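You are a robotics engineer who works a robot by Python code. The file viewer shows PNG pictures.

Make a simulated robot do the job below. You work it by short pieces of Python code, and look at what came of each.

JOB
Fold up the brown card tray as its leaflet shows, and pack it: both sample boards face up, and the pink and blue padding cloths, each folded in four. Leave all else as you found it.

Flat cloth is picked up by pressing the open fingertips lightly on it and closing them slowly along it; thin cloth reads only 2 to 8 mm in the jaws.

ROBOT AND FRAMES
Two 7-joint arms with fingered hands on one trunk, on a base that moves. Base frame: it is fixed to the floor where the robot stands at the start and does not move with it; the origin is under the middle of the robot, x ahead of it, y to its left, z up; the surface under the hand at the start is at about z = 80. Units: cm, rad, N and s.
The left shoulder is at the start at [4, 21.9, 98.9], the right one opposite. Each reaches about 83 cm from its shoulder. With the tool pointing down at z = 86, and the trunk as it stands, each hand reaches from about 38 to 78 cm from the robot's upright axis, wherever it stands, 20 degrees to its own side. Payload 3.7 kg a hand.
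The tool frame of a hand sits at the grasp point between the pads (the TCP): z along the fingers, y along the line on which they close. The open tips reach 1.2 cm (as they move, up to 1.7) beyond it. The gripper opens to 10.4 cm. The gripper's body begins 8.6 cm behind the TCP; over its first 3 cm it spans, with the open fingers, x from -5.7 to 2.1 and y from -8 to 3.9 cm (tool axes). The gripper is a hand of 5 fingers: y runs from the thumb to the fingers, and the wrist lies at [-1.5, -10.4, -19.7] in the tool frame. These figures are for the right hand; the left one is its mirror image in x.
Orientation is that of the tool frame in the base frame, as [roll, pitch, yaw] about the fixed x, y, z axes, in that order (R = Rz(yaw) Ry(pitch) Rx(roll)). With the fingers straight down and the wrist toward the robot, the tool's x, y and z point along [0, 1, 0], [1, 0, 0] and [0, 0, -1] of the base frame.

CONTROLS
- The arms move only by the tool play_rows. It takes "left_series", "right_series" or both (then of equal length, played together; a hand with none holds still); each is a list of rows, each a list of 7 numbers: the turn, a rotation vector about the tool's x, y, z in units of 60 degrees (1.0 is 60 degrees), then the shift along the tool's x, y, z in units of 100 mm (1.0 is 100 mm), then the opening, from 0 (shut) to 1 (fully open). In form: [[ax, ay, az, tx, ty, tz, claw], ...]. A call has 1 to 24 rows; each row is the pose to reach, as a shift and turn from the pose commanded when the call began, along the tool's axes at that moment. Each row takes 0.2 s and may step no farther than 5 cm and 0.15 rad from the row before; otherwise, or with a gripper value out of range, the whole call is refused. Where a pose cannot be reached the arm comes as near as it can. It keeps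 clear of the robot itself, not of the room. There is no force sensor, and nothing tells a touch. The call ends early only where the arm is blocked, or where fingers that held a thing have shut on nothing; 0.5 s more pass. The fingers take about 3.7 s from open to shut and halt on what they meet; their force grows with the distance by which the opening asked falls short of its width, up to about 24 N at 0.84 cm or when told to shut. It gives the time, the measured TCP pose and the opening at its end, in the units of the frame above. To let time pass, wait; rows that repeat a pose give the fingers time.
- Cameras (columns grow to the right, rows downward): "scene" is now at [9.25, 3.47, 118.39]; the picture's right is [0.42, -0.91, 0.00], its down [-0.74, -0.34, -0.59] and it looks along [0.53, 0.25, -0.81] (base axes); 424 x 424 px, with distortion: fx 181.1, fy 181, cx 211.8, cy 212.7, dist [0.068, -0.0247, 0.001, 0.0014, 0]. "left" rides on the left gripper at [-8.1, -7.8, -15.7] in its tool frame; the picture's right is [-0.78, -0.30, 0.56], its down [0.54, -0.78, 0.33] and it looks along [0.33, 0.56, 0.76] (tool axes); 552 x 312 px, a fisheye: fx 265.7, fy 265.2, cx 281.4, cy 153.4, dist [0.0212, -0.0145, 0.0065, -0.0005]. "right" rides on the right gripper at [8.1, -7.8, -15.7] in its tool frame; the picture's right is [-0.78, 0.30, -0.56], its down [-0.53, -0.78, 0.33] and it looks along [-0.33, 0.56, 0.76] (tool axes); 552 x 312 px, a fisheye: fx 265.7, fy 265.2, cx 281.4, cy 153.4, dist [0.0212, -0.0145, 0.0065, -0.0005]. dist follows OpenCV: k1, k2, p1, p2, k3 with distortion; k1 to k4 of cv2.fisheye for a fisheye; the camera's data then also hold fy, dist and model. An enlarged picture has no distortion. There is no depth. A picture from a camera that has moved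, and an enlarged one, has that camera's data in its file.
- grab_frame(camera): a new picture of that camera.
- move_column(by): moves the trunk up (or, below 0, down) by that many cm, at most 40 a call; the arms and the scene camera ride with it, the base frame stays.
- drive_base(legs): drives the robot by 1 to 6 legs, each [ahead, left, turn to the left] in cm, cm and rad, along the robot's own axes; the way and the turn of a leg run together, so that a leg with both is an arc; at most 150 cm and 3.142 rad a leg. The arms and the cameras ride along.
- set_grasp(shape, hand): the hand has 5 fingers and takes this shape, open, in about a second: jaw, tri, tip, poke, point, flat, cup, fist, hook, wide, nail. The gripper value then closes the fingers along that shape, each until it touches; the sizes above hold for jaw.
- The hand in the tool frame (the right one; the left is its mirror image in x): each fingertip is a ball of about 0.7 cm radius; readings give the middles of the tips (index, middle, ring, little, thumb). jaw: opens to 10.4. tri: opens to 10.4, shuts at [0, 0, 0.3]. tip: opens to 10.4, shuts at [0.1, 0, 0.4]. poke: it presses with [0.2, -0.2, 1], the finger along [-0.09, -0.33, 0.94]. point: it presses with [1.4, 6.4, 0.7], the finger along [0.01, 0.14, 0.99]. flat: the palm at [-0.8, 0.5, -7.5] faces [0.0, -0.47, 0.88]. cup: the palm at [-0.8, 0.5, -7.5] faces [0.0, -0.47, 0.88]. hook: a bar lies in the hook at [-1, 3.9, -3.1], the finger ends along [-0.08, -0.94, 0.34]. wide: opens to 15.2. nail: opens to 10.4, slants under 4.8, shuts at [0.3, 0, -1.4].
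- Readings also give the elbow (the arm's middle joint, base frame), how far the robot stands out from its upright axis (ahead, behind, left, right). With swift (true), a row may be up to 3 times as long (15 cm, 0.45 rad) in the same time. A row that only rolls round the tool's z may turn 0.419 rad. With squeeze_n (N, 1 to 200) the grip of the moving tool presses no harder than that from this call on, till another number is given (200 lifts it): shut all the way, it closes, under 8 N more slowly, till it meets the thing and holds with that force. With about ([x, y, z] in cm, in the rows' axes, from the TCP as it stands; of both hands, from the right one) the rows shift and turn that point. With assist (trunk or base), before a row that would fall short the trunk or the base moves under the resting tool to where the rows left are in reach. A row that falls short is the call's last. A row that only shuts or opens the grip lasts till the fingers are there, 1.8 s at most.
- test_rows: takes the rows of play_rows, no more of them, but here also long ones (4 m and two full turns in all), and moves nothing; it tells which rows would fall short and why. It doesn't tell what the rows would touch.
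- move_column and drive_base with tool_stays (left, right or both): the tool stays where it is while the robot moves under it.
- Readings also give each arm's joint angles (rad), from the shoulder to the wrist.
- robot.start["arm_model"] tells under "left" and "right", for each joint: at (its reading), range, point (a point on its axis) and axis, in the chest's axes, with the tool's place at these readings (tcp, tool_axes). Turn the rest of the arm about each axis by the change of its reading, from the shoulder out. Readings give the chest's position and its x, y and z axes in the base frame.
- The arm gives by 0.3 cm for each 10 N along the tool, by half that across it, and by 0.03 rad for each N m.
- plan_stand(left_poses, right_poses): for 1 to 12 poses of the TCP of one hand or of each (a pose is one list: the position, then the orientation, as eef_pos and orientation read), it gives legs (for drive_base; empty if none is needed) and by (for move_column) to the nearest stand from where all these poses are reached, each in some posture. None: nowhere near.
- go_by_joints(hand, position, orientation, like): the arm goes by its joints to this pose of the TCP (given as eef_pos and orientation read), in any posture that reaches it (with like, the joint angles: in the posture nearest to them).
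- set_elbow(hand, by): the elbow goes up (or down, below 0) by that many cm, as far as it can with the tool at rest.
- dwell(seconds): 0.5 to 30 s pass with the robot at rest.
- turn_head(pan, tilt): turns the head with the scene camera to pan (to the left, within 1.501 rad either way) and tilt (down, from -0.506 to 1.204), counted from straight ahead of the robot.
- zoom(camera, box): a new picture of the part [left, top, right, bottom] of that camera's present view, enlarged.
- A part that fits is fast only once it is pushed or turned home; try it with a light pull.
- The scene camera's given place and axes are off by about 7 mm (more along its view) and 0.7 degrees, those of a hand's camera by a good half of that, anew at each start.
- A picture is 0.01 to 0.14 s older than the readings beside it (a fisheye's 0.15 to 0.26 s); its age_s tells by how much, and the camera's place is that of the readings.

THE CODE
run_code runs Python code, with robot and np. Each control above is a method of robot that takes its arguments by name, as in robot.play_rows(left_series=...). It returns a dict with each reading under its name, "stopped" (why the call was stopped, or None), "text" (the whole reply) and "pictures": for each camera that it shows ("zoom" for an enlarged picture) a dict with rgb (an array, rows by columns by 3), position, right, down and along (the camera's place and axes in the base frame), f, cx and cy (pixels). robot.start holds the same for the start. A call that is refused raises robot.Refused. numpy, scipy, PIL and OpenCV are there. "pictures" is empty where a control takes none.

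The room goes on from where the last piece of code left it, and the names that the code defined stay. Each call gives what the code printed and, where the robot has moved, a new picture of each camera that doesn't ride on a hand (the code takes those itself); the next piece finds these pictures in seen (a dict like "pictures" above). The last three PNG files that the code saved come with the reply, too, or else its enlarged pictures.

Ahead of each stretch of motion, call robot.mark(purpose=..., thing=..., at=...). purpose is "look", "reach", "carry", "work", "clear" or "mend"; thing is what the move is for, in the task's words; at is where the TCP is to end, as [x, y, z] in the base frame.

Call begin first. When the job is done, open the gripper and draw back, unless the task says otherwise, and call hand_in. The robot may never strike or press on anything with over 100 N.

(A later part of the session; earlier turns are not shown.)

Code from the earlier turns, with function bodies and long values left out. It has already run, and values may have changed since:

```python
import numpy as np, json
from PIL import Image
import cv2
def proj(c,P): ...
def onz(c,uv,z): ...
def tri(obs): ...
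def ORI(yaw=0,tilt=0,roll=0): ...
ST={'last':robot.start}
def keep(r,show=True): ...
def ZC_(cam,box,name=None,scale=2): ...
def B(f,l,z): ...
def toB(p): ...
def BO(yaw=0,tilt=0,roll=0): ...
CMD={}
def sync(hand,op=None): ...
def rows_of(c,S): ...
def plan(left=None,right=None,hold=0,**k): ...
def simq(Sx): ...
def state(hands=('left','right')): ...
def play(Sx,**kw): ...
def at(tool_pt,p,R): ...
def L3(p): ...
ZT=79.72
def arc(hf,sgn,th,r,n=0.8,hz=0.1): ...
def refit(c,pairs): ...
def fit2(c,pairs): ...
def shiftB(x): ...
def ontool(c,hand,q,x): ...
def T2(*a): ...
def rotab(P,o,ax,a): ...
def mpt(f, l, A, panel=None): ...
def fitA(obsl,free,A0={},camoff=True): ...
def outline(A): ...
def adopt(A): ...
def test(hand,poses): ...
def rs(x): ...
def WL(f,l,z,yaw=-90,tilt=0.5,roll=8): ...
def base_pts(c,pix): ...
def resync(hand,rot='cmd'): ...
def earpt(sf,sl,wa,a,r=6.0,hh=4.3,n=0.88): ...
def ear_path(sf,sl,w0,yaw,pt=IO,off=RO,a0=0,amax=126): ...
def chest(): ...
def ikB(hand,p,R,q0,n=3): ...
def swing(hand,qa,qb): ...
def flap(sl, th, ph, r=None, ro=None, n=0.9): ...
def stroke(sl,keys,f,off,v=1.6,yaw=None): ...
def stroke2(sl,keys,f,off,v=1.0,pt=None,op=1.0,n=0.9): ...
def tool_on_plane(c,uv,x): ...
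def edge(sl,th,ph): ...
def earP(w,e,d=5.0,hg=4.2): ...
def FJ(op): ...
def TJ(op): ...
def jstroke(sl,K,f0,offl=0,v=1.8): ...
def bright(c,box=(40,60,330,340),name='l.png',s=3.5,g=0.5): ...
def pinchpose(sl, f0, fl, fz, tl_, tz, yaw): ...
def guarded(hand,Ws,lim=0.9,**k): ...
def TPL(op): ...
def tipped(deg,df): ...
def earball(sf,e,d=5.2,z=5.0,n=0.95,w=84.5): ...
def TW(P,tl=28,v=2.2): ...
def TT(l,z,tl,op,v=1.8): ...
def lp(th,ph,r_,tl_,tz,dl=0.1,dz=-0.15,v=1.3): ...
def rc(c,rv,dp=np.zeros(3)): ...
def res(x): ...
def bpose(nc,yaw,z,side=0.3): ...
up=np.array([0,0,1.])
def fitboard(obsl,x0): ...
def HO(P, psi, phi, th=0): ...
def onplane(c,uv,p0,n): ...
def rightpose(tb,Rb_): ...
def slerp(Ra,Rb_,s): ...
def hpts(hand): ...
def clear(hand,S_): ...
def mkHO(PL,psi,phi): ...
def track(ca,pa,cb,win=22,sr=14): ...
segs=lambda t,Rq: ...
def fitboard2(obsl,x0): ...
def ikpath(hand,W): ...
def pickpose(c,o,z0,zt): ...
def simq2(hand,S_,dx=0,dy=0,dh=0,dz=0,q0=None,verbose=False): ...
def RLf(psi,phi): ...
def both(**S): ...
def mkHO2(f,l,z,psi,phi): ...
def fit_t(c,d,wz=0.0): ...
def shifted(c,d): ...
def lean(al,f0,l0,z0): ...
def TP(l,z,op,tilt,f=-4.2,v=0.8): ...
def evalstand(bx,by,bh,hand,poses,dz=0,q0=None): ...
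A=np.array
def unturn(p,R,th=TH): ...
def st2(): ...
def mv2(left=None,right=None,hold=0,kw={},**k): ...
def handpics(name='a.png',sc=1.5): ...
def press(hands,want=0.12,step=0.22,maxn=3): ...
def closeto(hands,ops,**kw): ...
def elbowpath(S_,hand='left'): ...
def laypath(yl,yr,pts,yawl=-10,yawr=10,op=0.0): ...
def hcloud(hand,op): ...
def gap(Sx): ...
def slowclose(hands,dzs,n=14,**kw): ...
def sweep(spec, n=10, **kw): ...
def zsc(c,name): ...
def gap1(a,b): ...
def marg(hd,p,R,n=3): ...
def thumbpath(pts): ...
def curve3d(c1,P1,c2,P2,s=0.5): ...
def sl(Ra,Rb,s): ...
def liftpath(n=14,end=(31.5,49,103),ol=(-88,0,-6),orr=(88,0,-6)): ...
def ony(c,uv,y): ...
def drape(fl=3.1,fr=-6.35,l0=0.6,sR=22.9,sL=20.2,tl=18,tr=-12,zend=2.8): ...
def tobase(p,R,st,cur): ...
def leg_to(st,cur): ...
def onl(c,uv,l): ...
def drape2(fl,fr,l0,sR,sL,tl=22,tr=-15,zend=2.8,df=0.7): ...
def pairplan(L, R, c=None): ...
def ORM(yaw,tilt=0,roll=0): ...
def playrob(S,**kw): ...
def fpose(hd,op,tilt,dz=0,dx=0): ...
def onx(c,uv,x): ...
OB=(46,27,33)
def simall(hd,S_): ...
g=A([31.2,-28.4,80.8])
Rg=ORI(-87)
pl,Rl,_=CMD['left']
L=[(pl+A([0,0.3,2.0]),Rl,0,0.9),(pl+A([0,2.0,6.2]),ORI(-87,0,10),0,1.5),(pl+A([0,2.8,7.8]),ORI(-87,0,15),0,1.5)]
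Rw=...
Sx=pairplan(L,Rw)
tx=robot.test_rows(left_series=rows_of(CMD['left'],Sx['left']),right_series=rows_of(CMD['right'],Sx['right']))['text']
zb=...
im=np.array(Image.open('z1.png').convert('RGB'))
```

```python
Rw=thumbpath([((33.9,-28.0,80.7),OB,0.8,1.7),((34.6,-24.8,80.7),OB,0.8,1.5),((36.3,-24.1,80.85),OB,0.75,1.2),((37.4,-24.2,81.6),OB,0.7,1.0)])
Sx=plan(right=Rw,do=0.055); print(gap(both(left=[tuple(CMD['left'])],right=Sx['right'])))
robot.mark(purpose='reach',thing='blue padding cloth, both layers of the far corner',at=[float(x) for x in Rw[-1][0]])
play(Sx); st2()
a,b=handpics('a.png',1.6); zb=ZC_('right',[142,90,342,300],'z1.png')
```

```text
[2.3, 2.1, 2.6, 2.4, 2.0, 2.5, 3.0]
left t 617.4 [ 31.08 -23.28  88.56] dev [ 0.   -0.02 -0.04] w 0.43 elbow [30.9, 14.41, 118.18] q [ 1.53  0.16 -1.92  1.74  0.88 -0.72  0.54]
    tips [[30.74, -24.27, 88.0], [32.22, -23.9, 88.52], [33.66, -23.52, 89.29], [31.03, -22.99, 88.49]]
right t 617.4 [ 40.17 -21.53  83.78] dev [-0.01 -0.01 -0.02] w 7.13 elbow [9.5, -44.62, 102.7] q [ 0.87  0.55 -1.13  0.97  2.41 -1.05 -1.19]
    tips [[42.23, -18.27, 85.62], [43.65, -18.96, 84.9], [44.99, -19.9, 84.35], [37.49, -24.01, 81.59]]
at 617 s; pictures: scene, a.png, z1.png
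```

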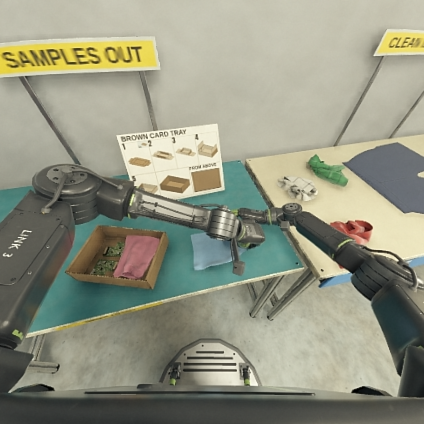

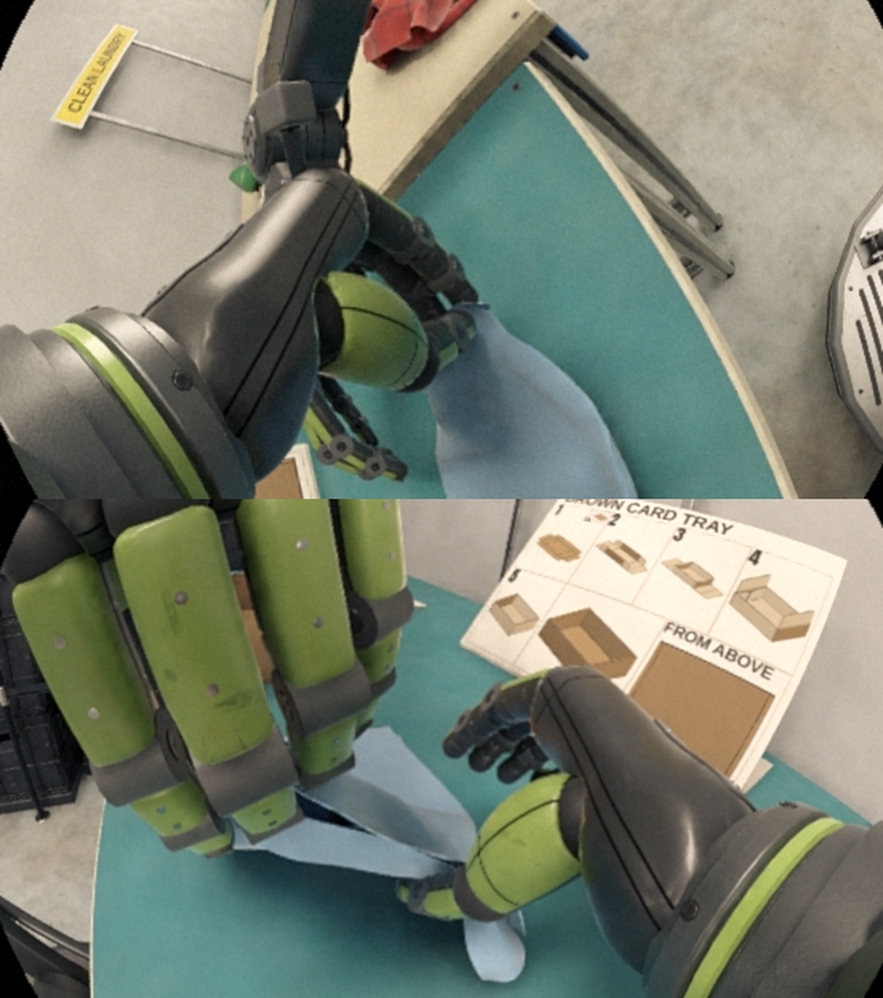

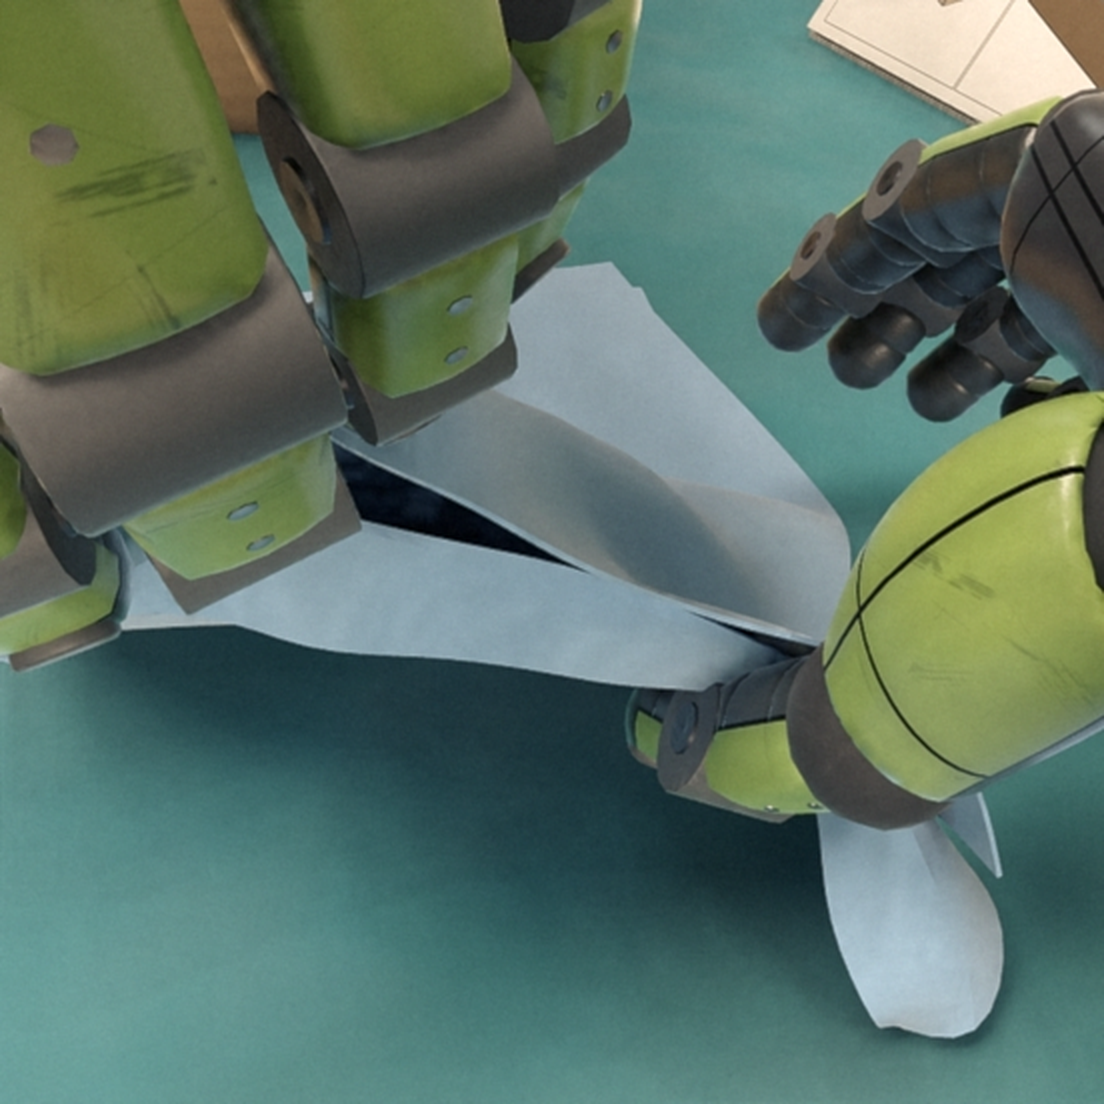

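```python
n=13; S=[]
for s in np.linspace(1/n,1,n):
    op=0.7*(1-s); k=min(1,2*s); tp=A([37.4,-24.2,81.6])+k*A([0.7,0.6,0.35]); R=ORI(*OB); S.append((at(TJ(op),tp,R),R,op))
S+=[S[-1]]*2
robot.mark(purpose='reach',thing='blue padding cloth, both layers of the far corner',at=[float(x) for x in S[-1][0]])
ok=play({'right':S},squeeze_n=15); st2()
zb=ZC_('right',[142,90,342,300],'z1.png')
pl,Rl,_=CMD['left']; pr,Rr,_=CMD['right']; print(np.linalg.norm(pl-pr))
def liftpath2(n=14,end=(31.5,-13,103),ol=(-88,0,6),orr=(88,0,6),drop=0.17,D1=9.7):
    d0=pr-pl; D=np.linalg.norm(d0); d1=A([1,-0.08,-drop]); d1=d1/np.linalg.norm(d1)*D1
    SL=[];SR=[]
    for s in np.linspace(1/n,1,n):
        k=min(1,s*1.5); k=k*k*(3-2*k)*0.5+k*0.5; sr=s**1.5
        P=pl+(A(end)-pl)*A([sr,s**1.3,sr]); d=d0+(d1-d0)*k; d*=(D+(D1-D)*k)/np.linalg.norm(d)
        SL.append((P,sl(Rl,ORI(*ol),s),0)); SR.append((P+d,sl(Rr,ORI(*orr),min(1,s*1.25)),0))
    return {'left':SL,'right':SR}
LP=liftpath2(); print(gap(LP)); simq(LP)
tx=robot.test_rows(left_series=rows_of(CMD['left'],LP['left']),right_series=rows_of(CMD['right'],LP['right']))['text']; print(tx[:30])
if ok and tx.startswith('every') and min(gap(LP))>1.2:
    robot.mark(purpose='carry',thing='blue padding cloth',at=[float(x) for x in LP['right'][-1][0]])
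    play({k:v[:6] for k,v in LP.items()}); st2()
    a,b=handpics('a.png',1.6); z2=ZC_('scene',[170,190,290,300],'z2.png')
```

```text
left t 620.9 [ 31.08 -23.27  88.56] dev [ 0.   -0.01 -0.04] w 0.43 elbow [30.9, 14.41, 118.18] q [ 1.53  0.16 -1.92  1.74  0.88 -0.72  0.54]
    tips [[30.74, -24.26, 88.0], [32.22, -23.89, 88.52], [33.66, -23.51, 89.29], [31.03, -22.98, 88.49]]
right t 620.9 [ 38.65 -23.26  82.48] dev [ 0.02 -0.01 -0.02] w 0.0 elbow [8.21, -45.29, 102.2] q [ 0.83  0.59 -1.1   0.98  2.42 -1.07 -1.23]
    tips [[38.36, -22.57, 82.63], [39.63, -23.33, 81.75], [40.72, -24.33, 80.94], [38.07, -23.46, 81.79]]
9.705884341910323
[2.9, 2.9, 2.9, 2.8, 2.6, 2.6, 2.7, 2.4, 2.2, 2.1, 2.1, 2.0, 2.0, 1.9]
left 14 min margin 0.50 at 13 [ 1.51  0.55 -1.41  1.98  1.43 -1.07  0.07]
right 14 min margin 0.49 at 13 [ 1.36  0.29 -1.15  1.16  1.8  -1.48 -0.86]
every row is in reach
left fin
left t 624.0 [ 31.18 -19.77  92.66] dev [-0.02  0.08  0.02] w 0.43 elbow [31.11, 18.5, 121.6] q [ 1.64  0.29 -1.9   1.85  1.09 -0.69  0.43]
    tips [[30.8, -20.76, 92.13], [32.31, -20.4, 92.55], [33.8, -20.03, 93.23], [31.04, -19.56, 92.69]]
right t 624.0 [ 40.39 -20.31  89.44] dev [ 0.04  0.07 -0.03] w 0.0 elbow [13.71, -44.8, 108.99] q [ 1.15  0.53 -1.3   1.12  2.15 -1.16 -1.08]
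    tips [[40.29, -19.73, 89.19], [41.46, -20.27, 88.85], [42.92, -21.05, 88.52], [40.23, -20.88, 88.87]]
at 626 s; pictures: scene, z1.png, a.png, z2.png
```

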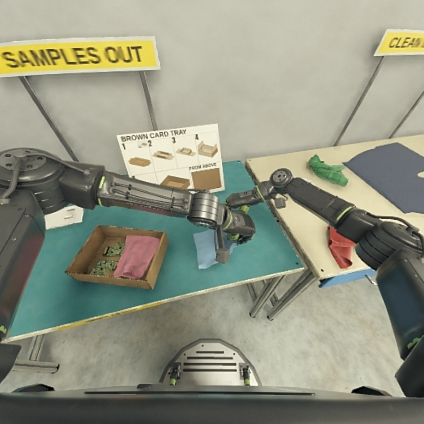

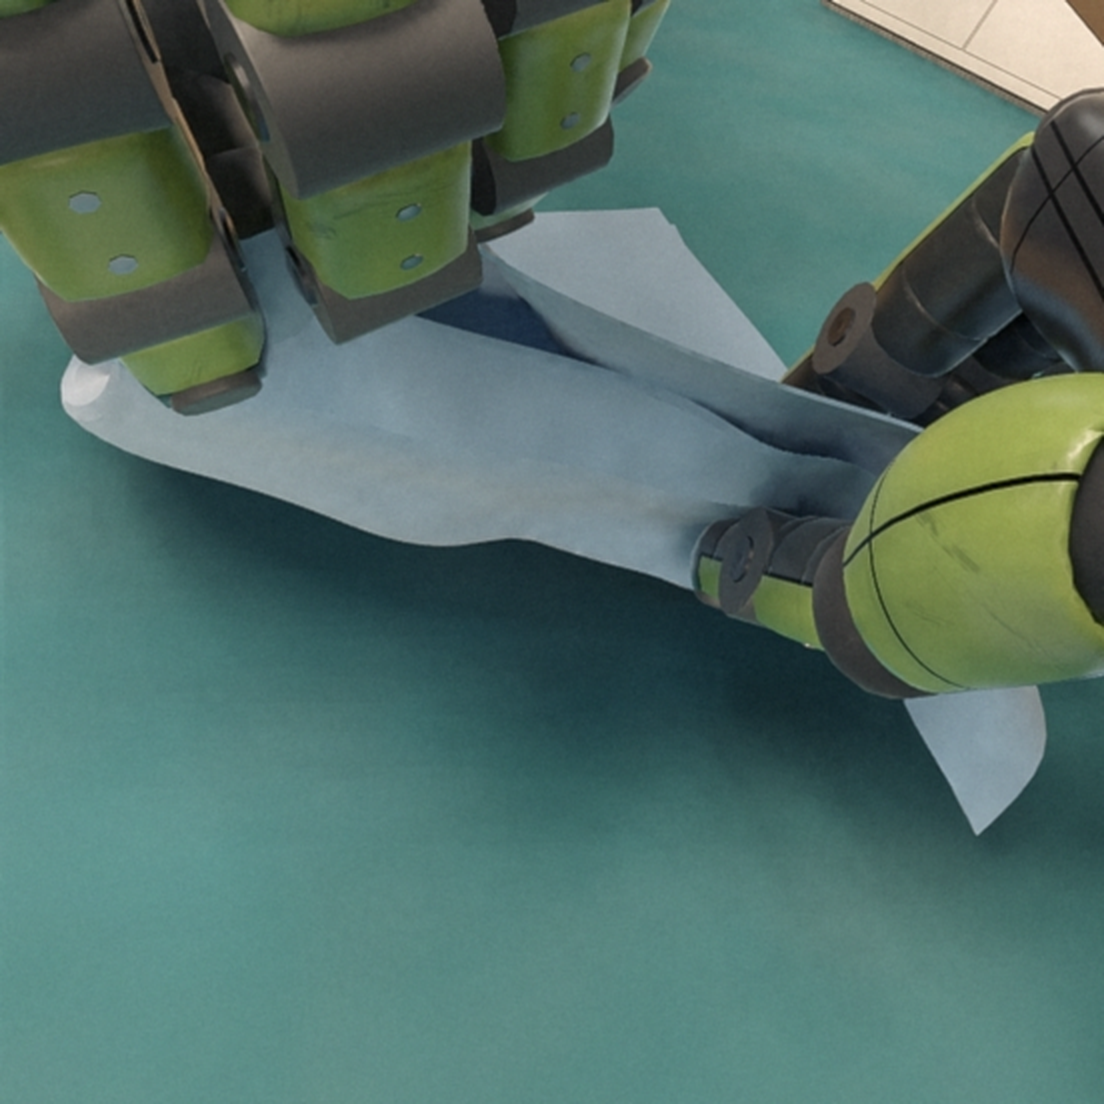

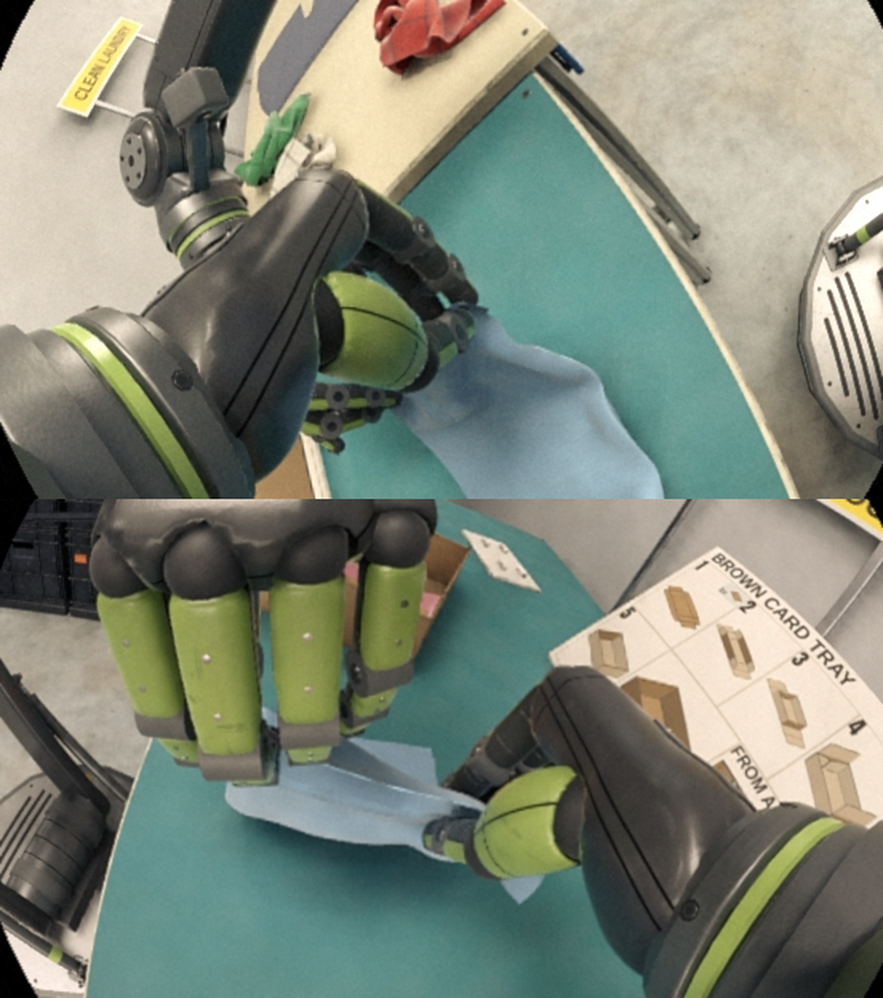

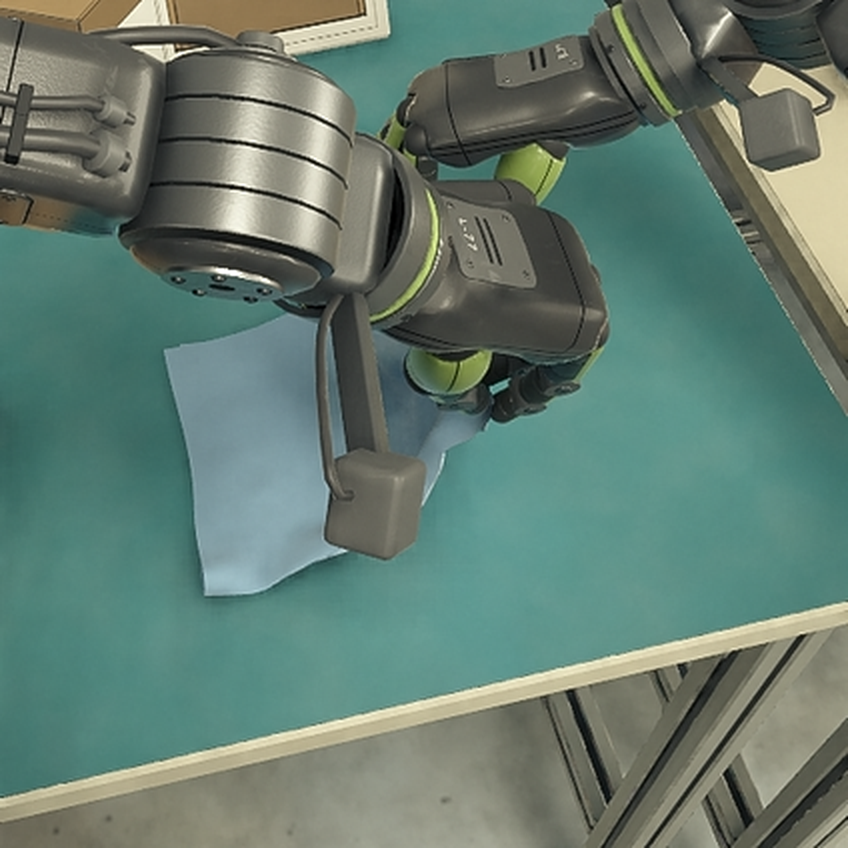

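```python
cur=ST['last']['robot x, y, heading']; S2=(-8.0,22.0,-0.12)
pL,RL=tobase(B(-7.2,-1.5,32.3),BO(-90,0,5),S2,cur); pR,RR=tobase(B(2.25,-1.5,30.1),BO(90,0,5),S2,cur); print(pL,pR,leg_to(S2,cur))
k=11; L=[LP['left'][9]+(1.8,),LP['left'][12]+(2.0,),(pL,RL,0,2.6)]; Rw=[LP['right'][9]+(1.8,),LP['right'][12]+(2.0,),(pR,RR,0,2.6)]
Sx=pairplan(L,Rw); print(gap(Sx),[round(float(np.linalg.norm(a[0]-b[0])),1) for a,b in zip(Sx['left'],Sx['right'])]); simq(Sx)
tx=robot.test_rows(left_series=rows_of(CMD['left'],Sx['left']),right_series=rows_of(CMD['right'],Sx['right']))['text']; print(tx[:30])
if tx.startswith('every') and min(gap(Sx))>1.2:
    robot.mark(purpose='carry',thing='blue padding cloth',at=[float(x) for x in B(2.25,-1.5,30.1)])
    ok=play(Sx); st2()
    zl=ZC_('left',[170,150,400,312],'z3.png'); zr=ZC_('right',[100,130,360,312],'z1.png'); z2=ZC_('scene',[190,170,280,270],'z2.png')
```

```text
[ 30.04  -9.43 112.02] [ 38.74 -13.1  109.82] [-3.119903343289405, 25.41242458250326, 0.07700000000000001]
[2.6, 2.6, 2.3, 2.1, 2.1, 2.0, 2.0, 2.0, 2.1, 2.2, 2.3, 2.5] [9.7, 9.7, 9.7, 9.7, 9.7, 9.7, 9.7, 9.6, 9.6, 9.6, 9.6, 9.7]
left 12 min margin 0.51 at 6 [ 1.65  0.59 -1.28  1.85  1.96 -1.27 -0.52]
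right 12 min margin 0.55 at 6 [ 1.53  0.44 -1.2   1.49  1.77 -1.33 -0.29]
every row is in reach
left fin
left t 633.3 [ 30.11  -9.28 111.97] dev [ 0.07  0.15 -0.05] w 0.43 elbow [27.8, 29.02, 128.01] q [ 1.87  0.62 -1.56  1.84  2.14 -1.09 -0.62]
    tips [[29.16, -9.88, 111.55], [30.84, -10.33, 111.74], [32.41, -10.65, 112.24], [30.24, -9.13, 112.03]]
right t 633.3 [ 38.75 -13.06 109.81] dev [ 0.01  0.04 -0.01] w 0.0 elbow [16.71, -43.81, 123.39] q [ 1.68  0.48 -1.42  1.5   1.93 -1.19 -0.33]
    tips [[38.72, -12.58, 109.4], [39.85, -13.18, 109.38], [41.25, -14.21, 109.39], [38.58, -13.77, 109.42]]
at 633 s; pictures: scene, z3.png, z1.png, z2.png
```

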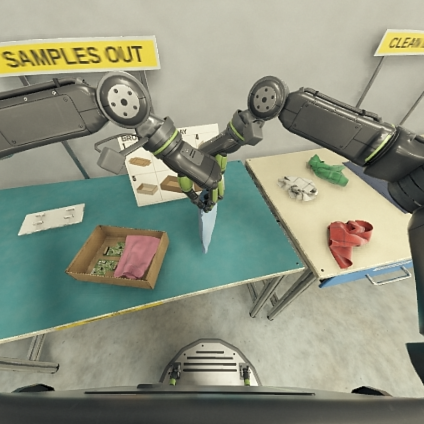

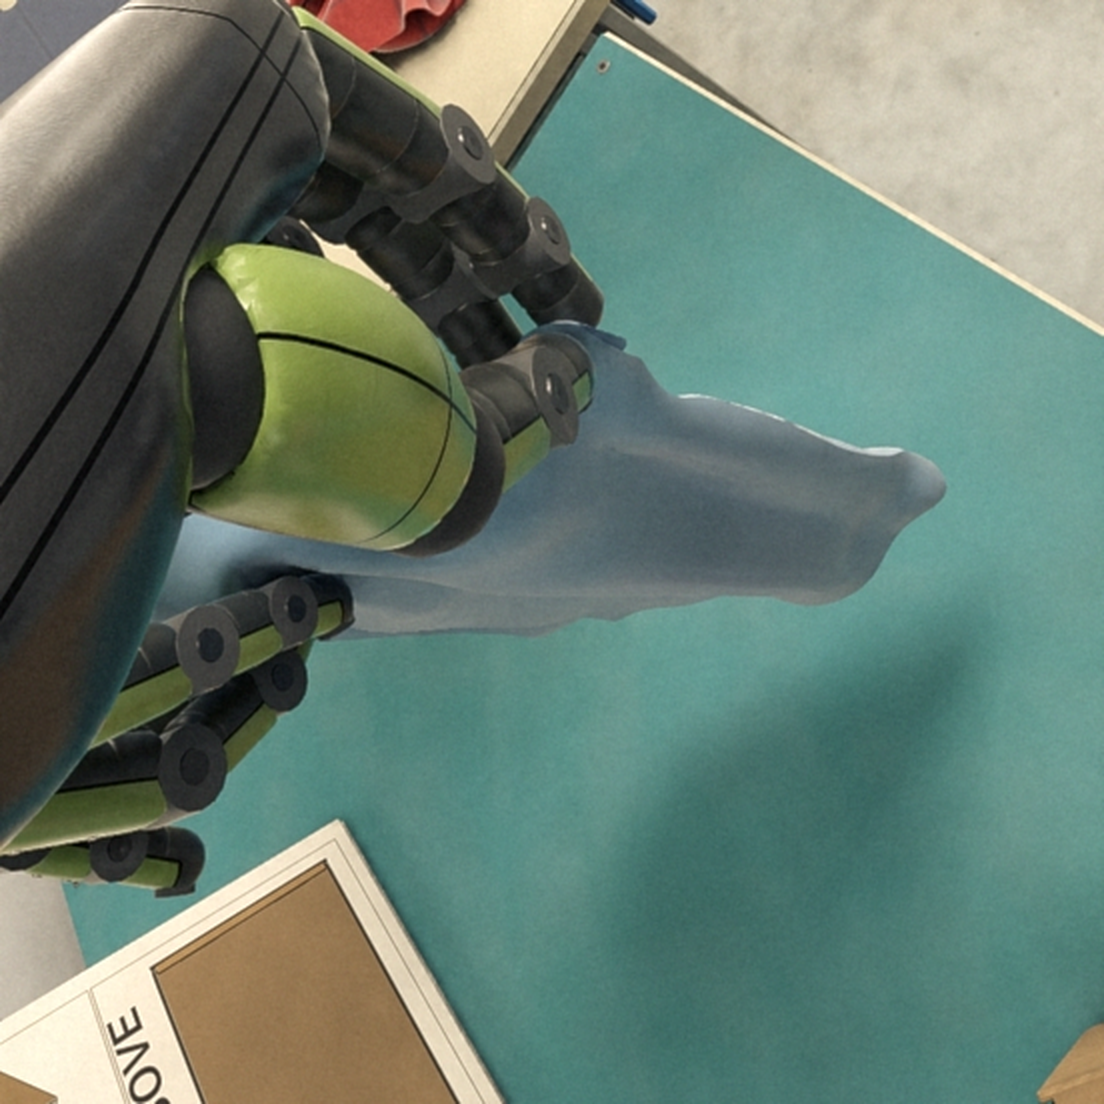

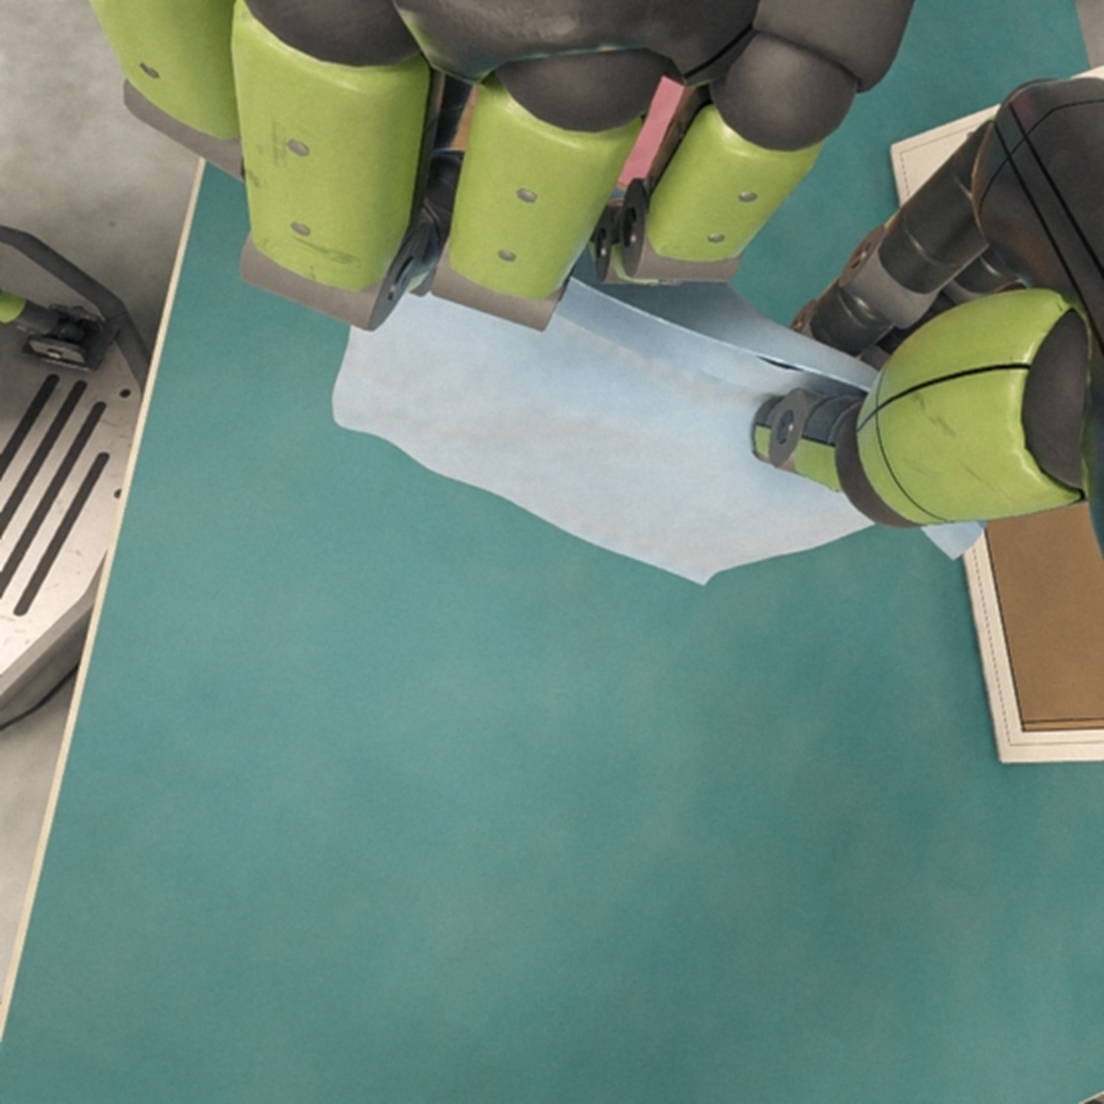

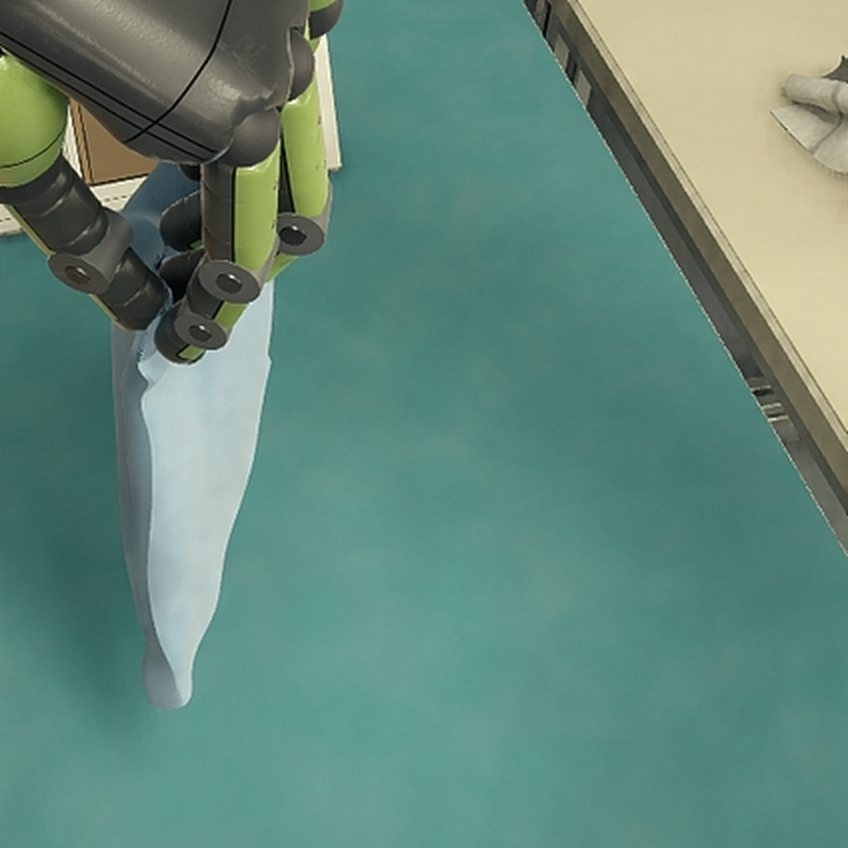

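```python
sz=zsc(z2,'z2.png')
n1=tri([(zl,A((945,488))*.5),(z2,A((168,708))*sz)]); n2=tri([(zr,A((335,418))*.5),(z2,A((168,708))*sz)]); n3=tri([(zl,A((945,488))*.5),(zr,A((335,418))*.5)])
f1=tri([(zr,A((706,584))*.5),(z2,A((271,360))*sz)]); print(n1,n2,n3,f1)
if min(n1[0][2],n3[0][2])>87.8:
    robot.mark(purpose='carry',thing='blue padding cloth',at=[float(x) for x in B(2.25,-1.5,30.1)])
    r=keep(robot.drive_base(legs=[leg_to(S2,cur)])); print(r['stopped'],r['robot x, y, heading'])
    for hd in ('left','right'): sync(hd); resync(hd,rot='meas')
    state()
    zl=ZC_('left',[210,130,450,312],'z3.png'); zr=ZC_('right',[70,130,330,312],'z1.png'); z2=ZC_('scene',[165,175,275,285],'z2.png')
```

```text
(array([30.94, -9.4 , 87.63]), array([0.13, 0.13])) (array([30.2 , -9.47, 88.55]), array([0.28, 0.28])) (array([30.51, -9.5 , 88.09]), array([0.44, 0.44])) (array([ 44.67, -16.18,  91.03]), array([0.04, 0.04]))
at 633 s; pictures: none, as the robot has not moved
```

```python
robot.mark(purpose='carry',thing='blue padding cloth',at=[float(x) for x in B(2.25,-1.5,30.1)])
r=keep(robot.drive_base(legs=[leg_to(S2,cur)])); print(r['stopped'],r['robot x, y, heading'])
for hd in ('left','right'): sync(hd); resync(hd,rot='meas')
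state()
zl=ZC_('left',[210,130,450,312],'z3.png'); zr=ZC_('right',[70,130,330,312],'z1.png'); z2=ZC_('scene',[165,175,275,285],'z2.png')
```

```text
None [-7.94, 22.65, -0.114]
left resync [ 0.01 -0.16 -0.03]
right resync [-0.01 -0.11 -0.01]
left t 635.9 B [-7.56 -0.62 32.27] dev [-0.01  0.16  0.03] rot [0. 0. 0.] w 0.43 q [ 1.87  0.62 -1.55  1.85  2.14 -1.09 -0.62]
   tips tool [[-0.67, 0.92, 0.37], [1.06, 0.68, 0.32], [2.67, 0.37, -0.05], [0.07, -0.19, -0.06]] B [[-8.19, -1.54, 31.85], [-6.47, -1.3, 32.04], [-7.49, -0.43, 32.33]]
right t 635.9 B [ 1.93 -0.67 30.09] dev [0.01 0.11 0.01] rot [0. 0. 0.] w 0.0 q [ 1.68  0.48 -1.42  1.5   1.93 -1.19 -0.33]
   tips tool [[0.18, 0.43, 0.43], [-1.1, 0.31, 0.34], [-2.78, -0.1, 0.19], [-0.15, -0.72, 0.38]] B [[1.71, -0.25, 29.68], [2.99, -0.36, 29.66], [2.05, -1.4, 29.7]]
at 638 s; pictures: scene, z3.png, z1.png, z2.png
```

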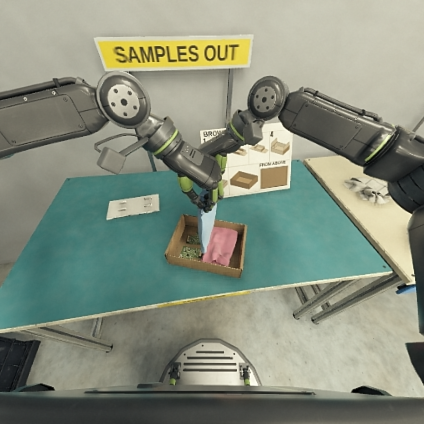

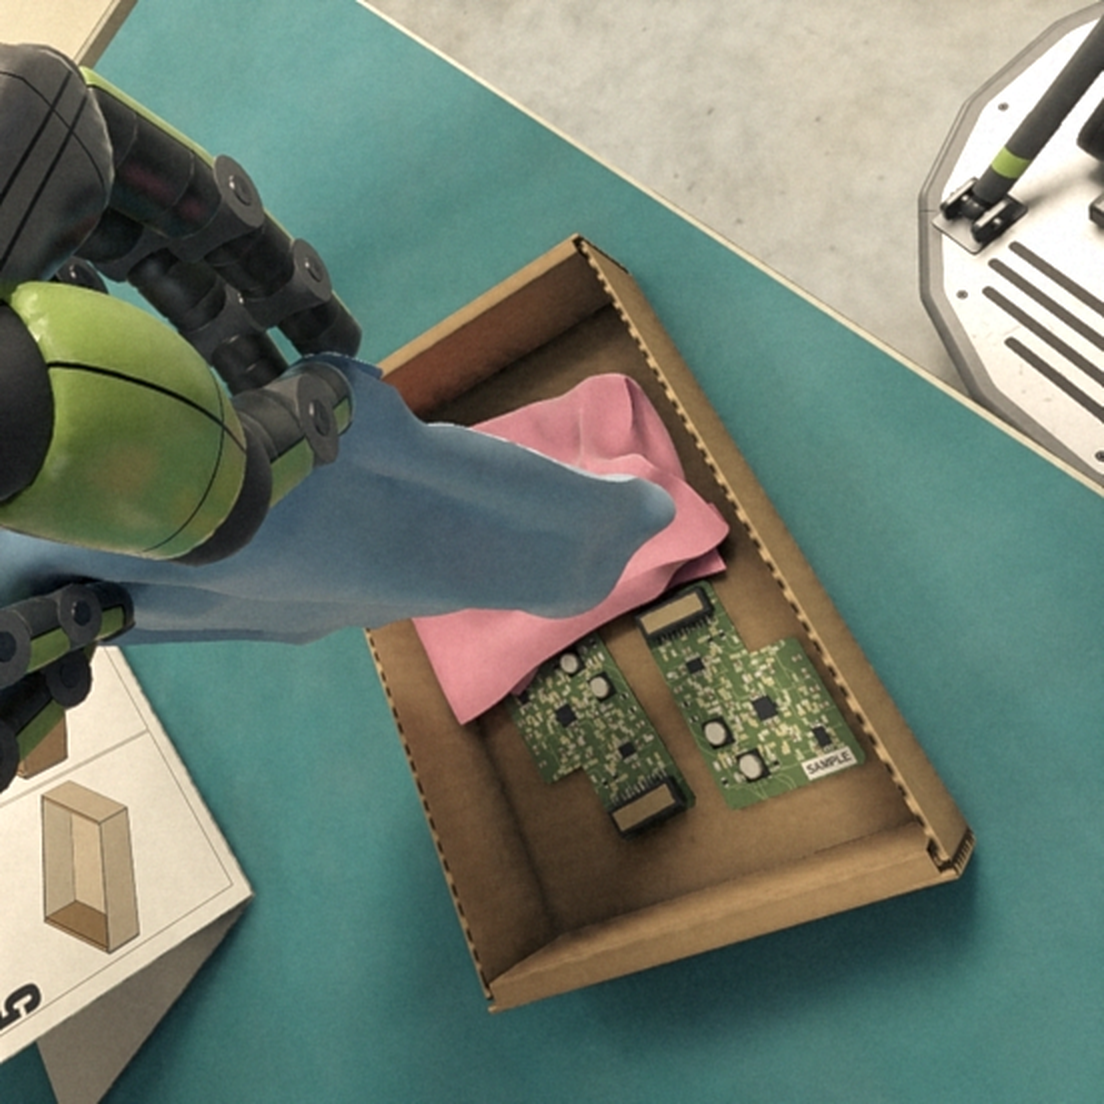

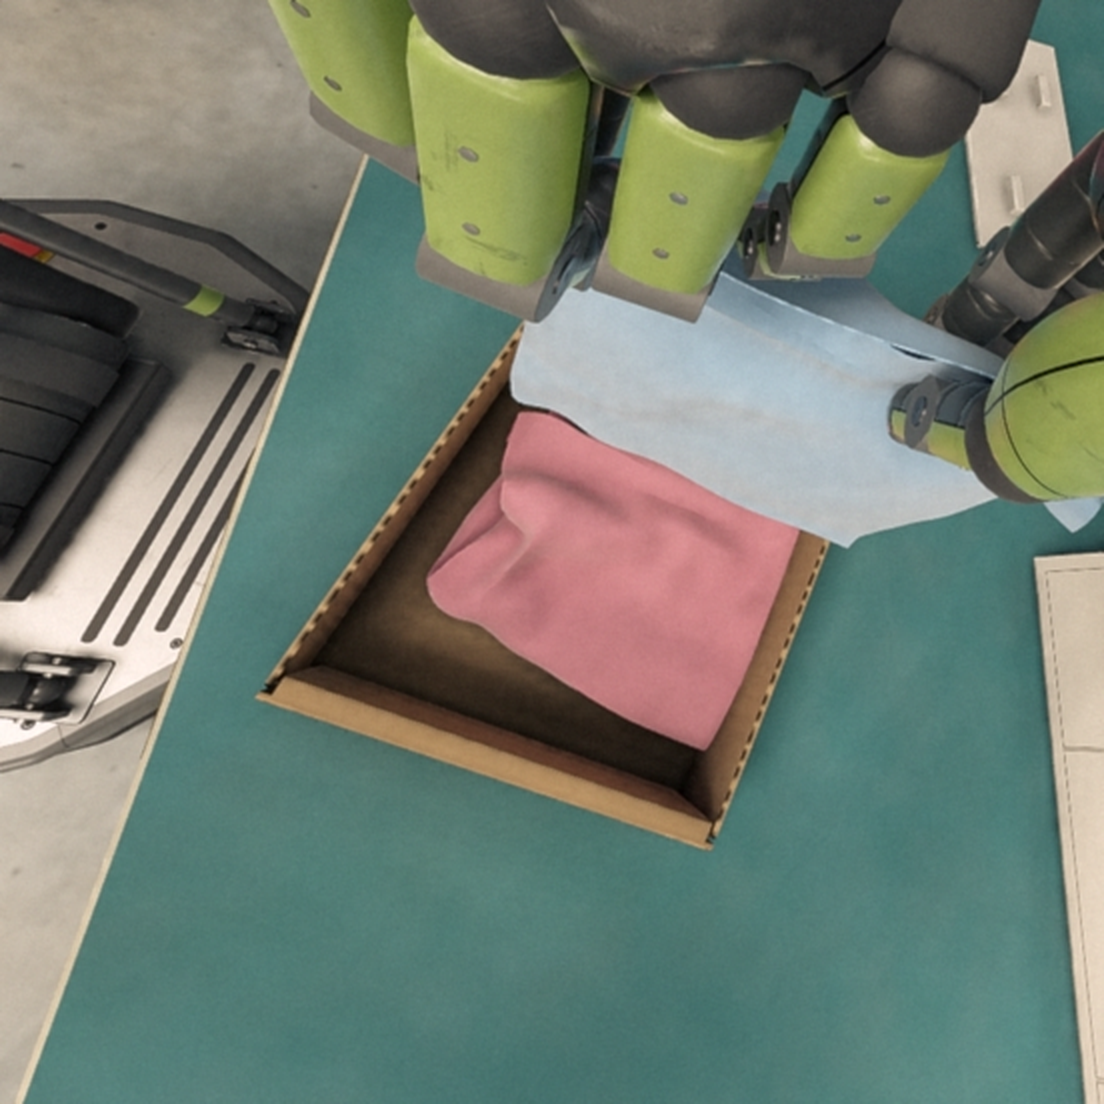

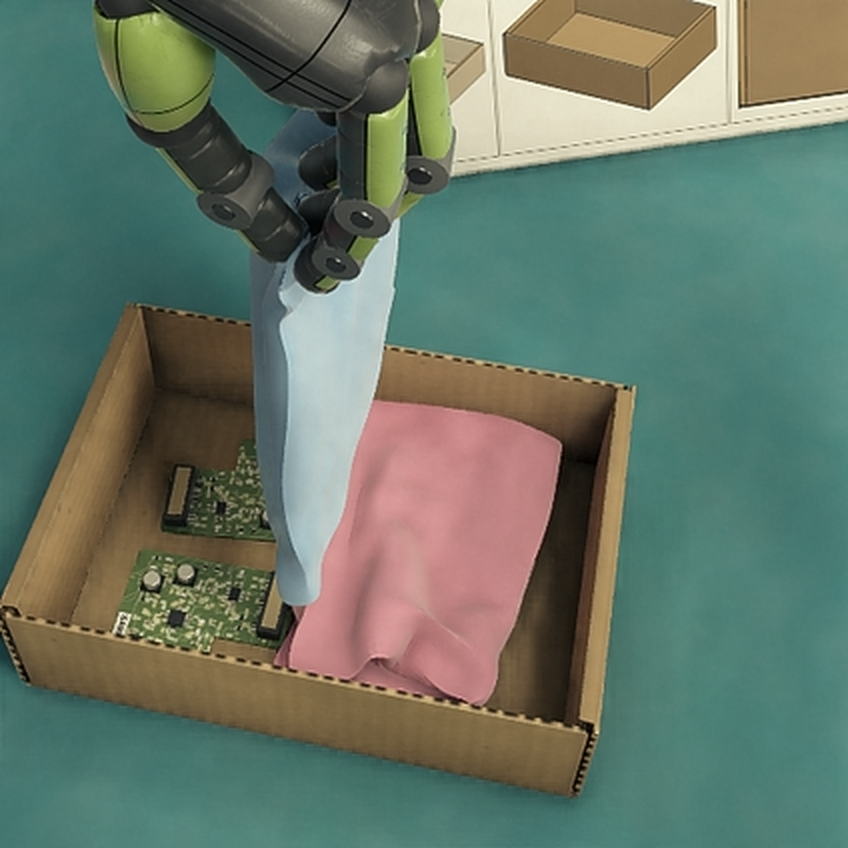

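```python
sz=zsc(z2,'z2.png')
def T(*o): p,e=tri(list(o)); return toB(p).round(1).tolist(),round(e[0],2)
print('near bottom',T((zl,A((675,510))*.5),(z2,A((300,605))*sz)),T((zl,A((675,510))*.5),(zr,A((512,393))*.5)),T((zr,A((512,393))*.5),(z2,A((300,605))*sz)))
print('far bottom',T((zr,A((848,547))*.5),(z2,A((394,288))*sz)),T((zr,A((848,547))*.5),(zl,A((375,629))*.5)),T((zr,A((848,547))*.5),(zl,A((310,642))*.5)))
print('pink fold far',T((zr,A((706,749))*.5),(z2,A((560,441))*sz)))
print('pink near corner',T((zr,A((520,412))*.5),(zl,A((729,530))*.5)))
print('pink far free corner',[toB(onz(zl,A((463,723))*.5,ZT+z)).round(1).tolist() for z in (1,2,3)])
for nm,c,uv in [('FL',zl,(492,1008)),('NL',zl,(955,875)),('NR',zl,(577,236)),('NR',zr,(260,697)),('FR',zr,(711,848))]: print(nm,toB(onz(c,A(uv)*.5,ZT+7)))
for nm,uv in [('far bottom',(848,547)),('mid',(700,487)),('near',(530,408))]: print(nm,[onl(zr,A(uv)*.5,l).round(1).tolist() for l in (-1.5,-0.7,0)])
```

```text
near bottom ([-6.7, -0.2, 7.9], np.float64(0.09)) ([-7.1, -0.4, 8.6], np.float64(0.39)) ([-7.3, -0.5, 8.9], np.float64(0.19))
far bottom ([8.5, -1.1, 11.5], np.float64(0.06)) ([8.8, -0.9, 8.7], np.float64(0.87)) ([8.3, -1.1, 12.8], np.float64(0.25))
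pink fold far ([9.2, -10.1, 0.6], np.float64(0.05))
pink near corner ([-6.9, 0.2, 2.1], np.float64(0.17))
pink far free corner [[9.6, 2.9, 1.0], [9.1, 3.0, 2.0], [8.5, 3.1, 3.0]]
FL [ 9.34 12.77  7.  ]
NL [-8.64 12.7   7.  ]
NR [ -8.44 -12.93   7.  ]
NR [ -8.66 -13.17   7.  ]
FR [  9.18 -13.08   7.  ]
far bottom [[7.7, -1.5, 13.7], [9.1, -0.7, 10.1], [10.2, 0.0, 7.0]]
mid [[1.2, -1.5, 11.9], [1.8, -0.7, 8.1], [2.4, 0.0, 4.8]]
near [[-6.3, -1.5, 11.6], [-6.4, -0.7, 7.7], [-6.6, 0.0, 4.4]]
at 638 s; pictures: none, as the robot has not moved
```

```python
W=[(-3.0,26.5,-3.0,24.3,2.6),(-3.0,23.6,-3.0,21.3,1.8),(0.8,22.1,0.6,19.9,1.2),(3.8,20.4,3.8,18.7,1.3),(9.0,14.3,9.2,12.6,1.9),(9.3,10.3,9.6,8.6,1.6)]
fL=[-7.5,-7.5,-7.4,-7.3,-7.0,-6.8]
L=[(B(f,w[0],w[1]),BO(-90,0,5),0,w[4]) for f,w in zip(fL,W)]; Rw=[(B(f+9.45,w[2],w[3]),BO(90,0,5),0,w[4]) for f,w in zip(fL,W)]
Sx=pairplan(L,Rw); print(gap(Sx),[round(float(np.linalg.norm(a[0]-b[0])),1) for a,b in zip(Sx['left'],Sx['right'])]); simq(Sx)
tx=robot.test_rows(left_series=rows_of(CMD['left'],Sx['left']),right_series=rows_of(CMD['right'],Sx['right']))['text']; print(len(Sx['left']),tx[:30])
if tx.startswith('every') and min(gap(Sx))>1.2:
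    robot.mark(purpose='work',thing='blue padding cloth: second fold, in the tray',at=[float(x) for x in Rw[-1][0]])
    ok=play(pairplan(L[:4],Rw[:4])); state()
    zl=ZC_('left',[230,150,420,312],'z3.png'); zr=ZC_('right',[70,130,330,312],'z1.png'); z2=ZC_('scene',[160,190,260,290],'z2.png')
```

```text
[2.4, 2.4, 2.5, 2.5, 2.5, 2.5, 2.5, 2.4, 2.4, 2.3, 2.2, 2.1, 2.2, 2.2, 2.2, 2.2, 2.2, 2.2, 2.3, 2.3] [9.7, 9.7, 9.7, 9.7, 9.7, 9.7, 9.7, 9.7, 9.7, 9.7, 9.6, 9.6, 9.6, 9.6, 9.6, 9.6, 9.6, 9.6, 9.6, 9.6]
left 20 min margin 0.57 at 8 [ 1.11  0.82 -1.29  1.8   1.73 -1.11 -0.99]
right 20 min margin 0.50 at 19 [ 1.18  0.13 -1.32  1.12  1.5  -1.03 -0.49]
20 every row is in reach
left fin
left t 641.7 B [-7.28  3.91 20.41] dev [0.02 0.11 0.01] rot [-0.02  0.02  0.13] w 0.43 q [ 1.65  0.75 -1.67  1.91  1.98 -0.96 -0.78]
   tips tool [[-0.67, 0.92, 0.37], [1.06, 0.68, 0.32], [2.67, 0.37, -0.05], [0.07, -0.19, -0.06]] B [[-7.91, 2.99, 19.98], [-6.19, 3.24, 20.18], [-7.22, 4.1, 20.48]]
right t 641.7 B [ 2.13  3.88 18.67] dev [-0.02  0.08 -0.03] rot [ 0.21 -0.02 -0.03] w 0.0 q [ 1.49  0.37 -1.51  1.43  1.78 -1.   -0.36]
   tips tool [[0.18, 0.43, 0.43], [-1.1, 0.31, 0.34], [-2.78, -0.1, 0.19], [-0.15, -0.72, 0.38]] B [[1.91, 4.31, 18.26], [3.19, 4.19, 18.24], [2.24, 3.16, 18.28]]
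at 642 s; pictures: scene, z3.png, z1.png, z2.png
```

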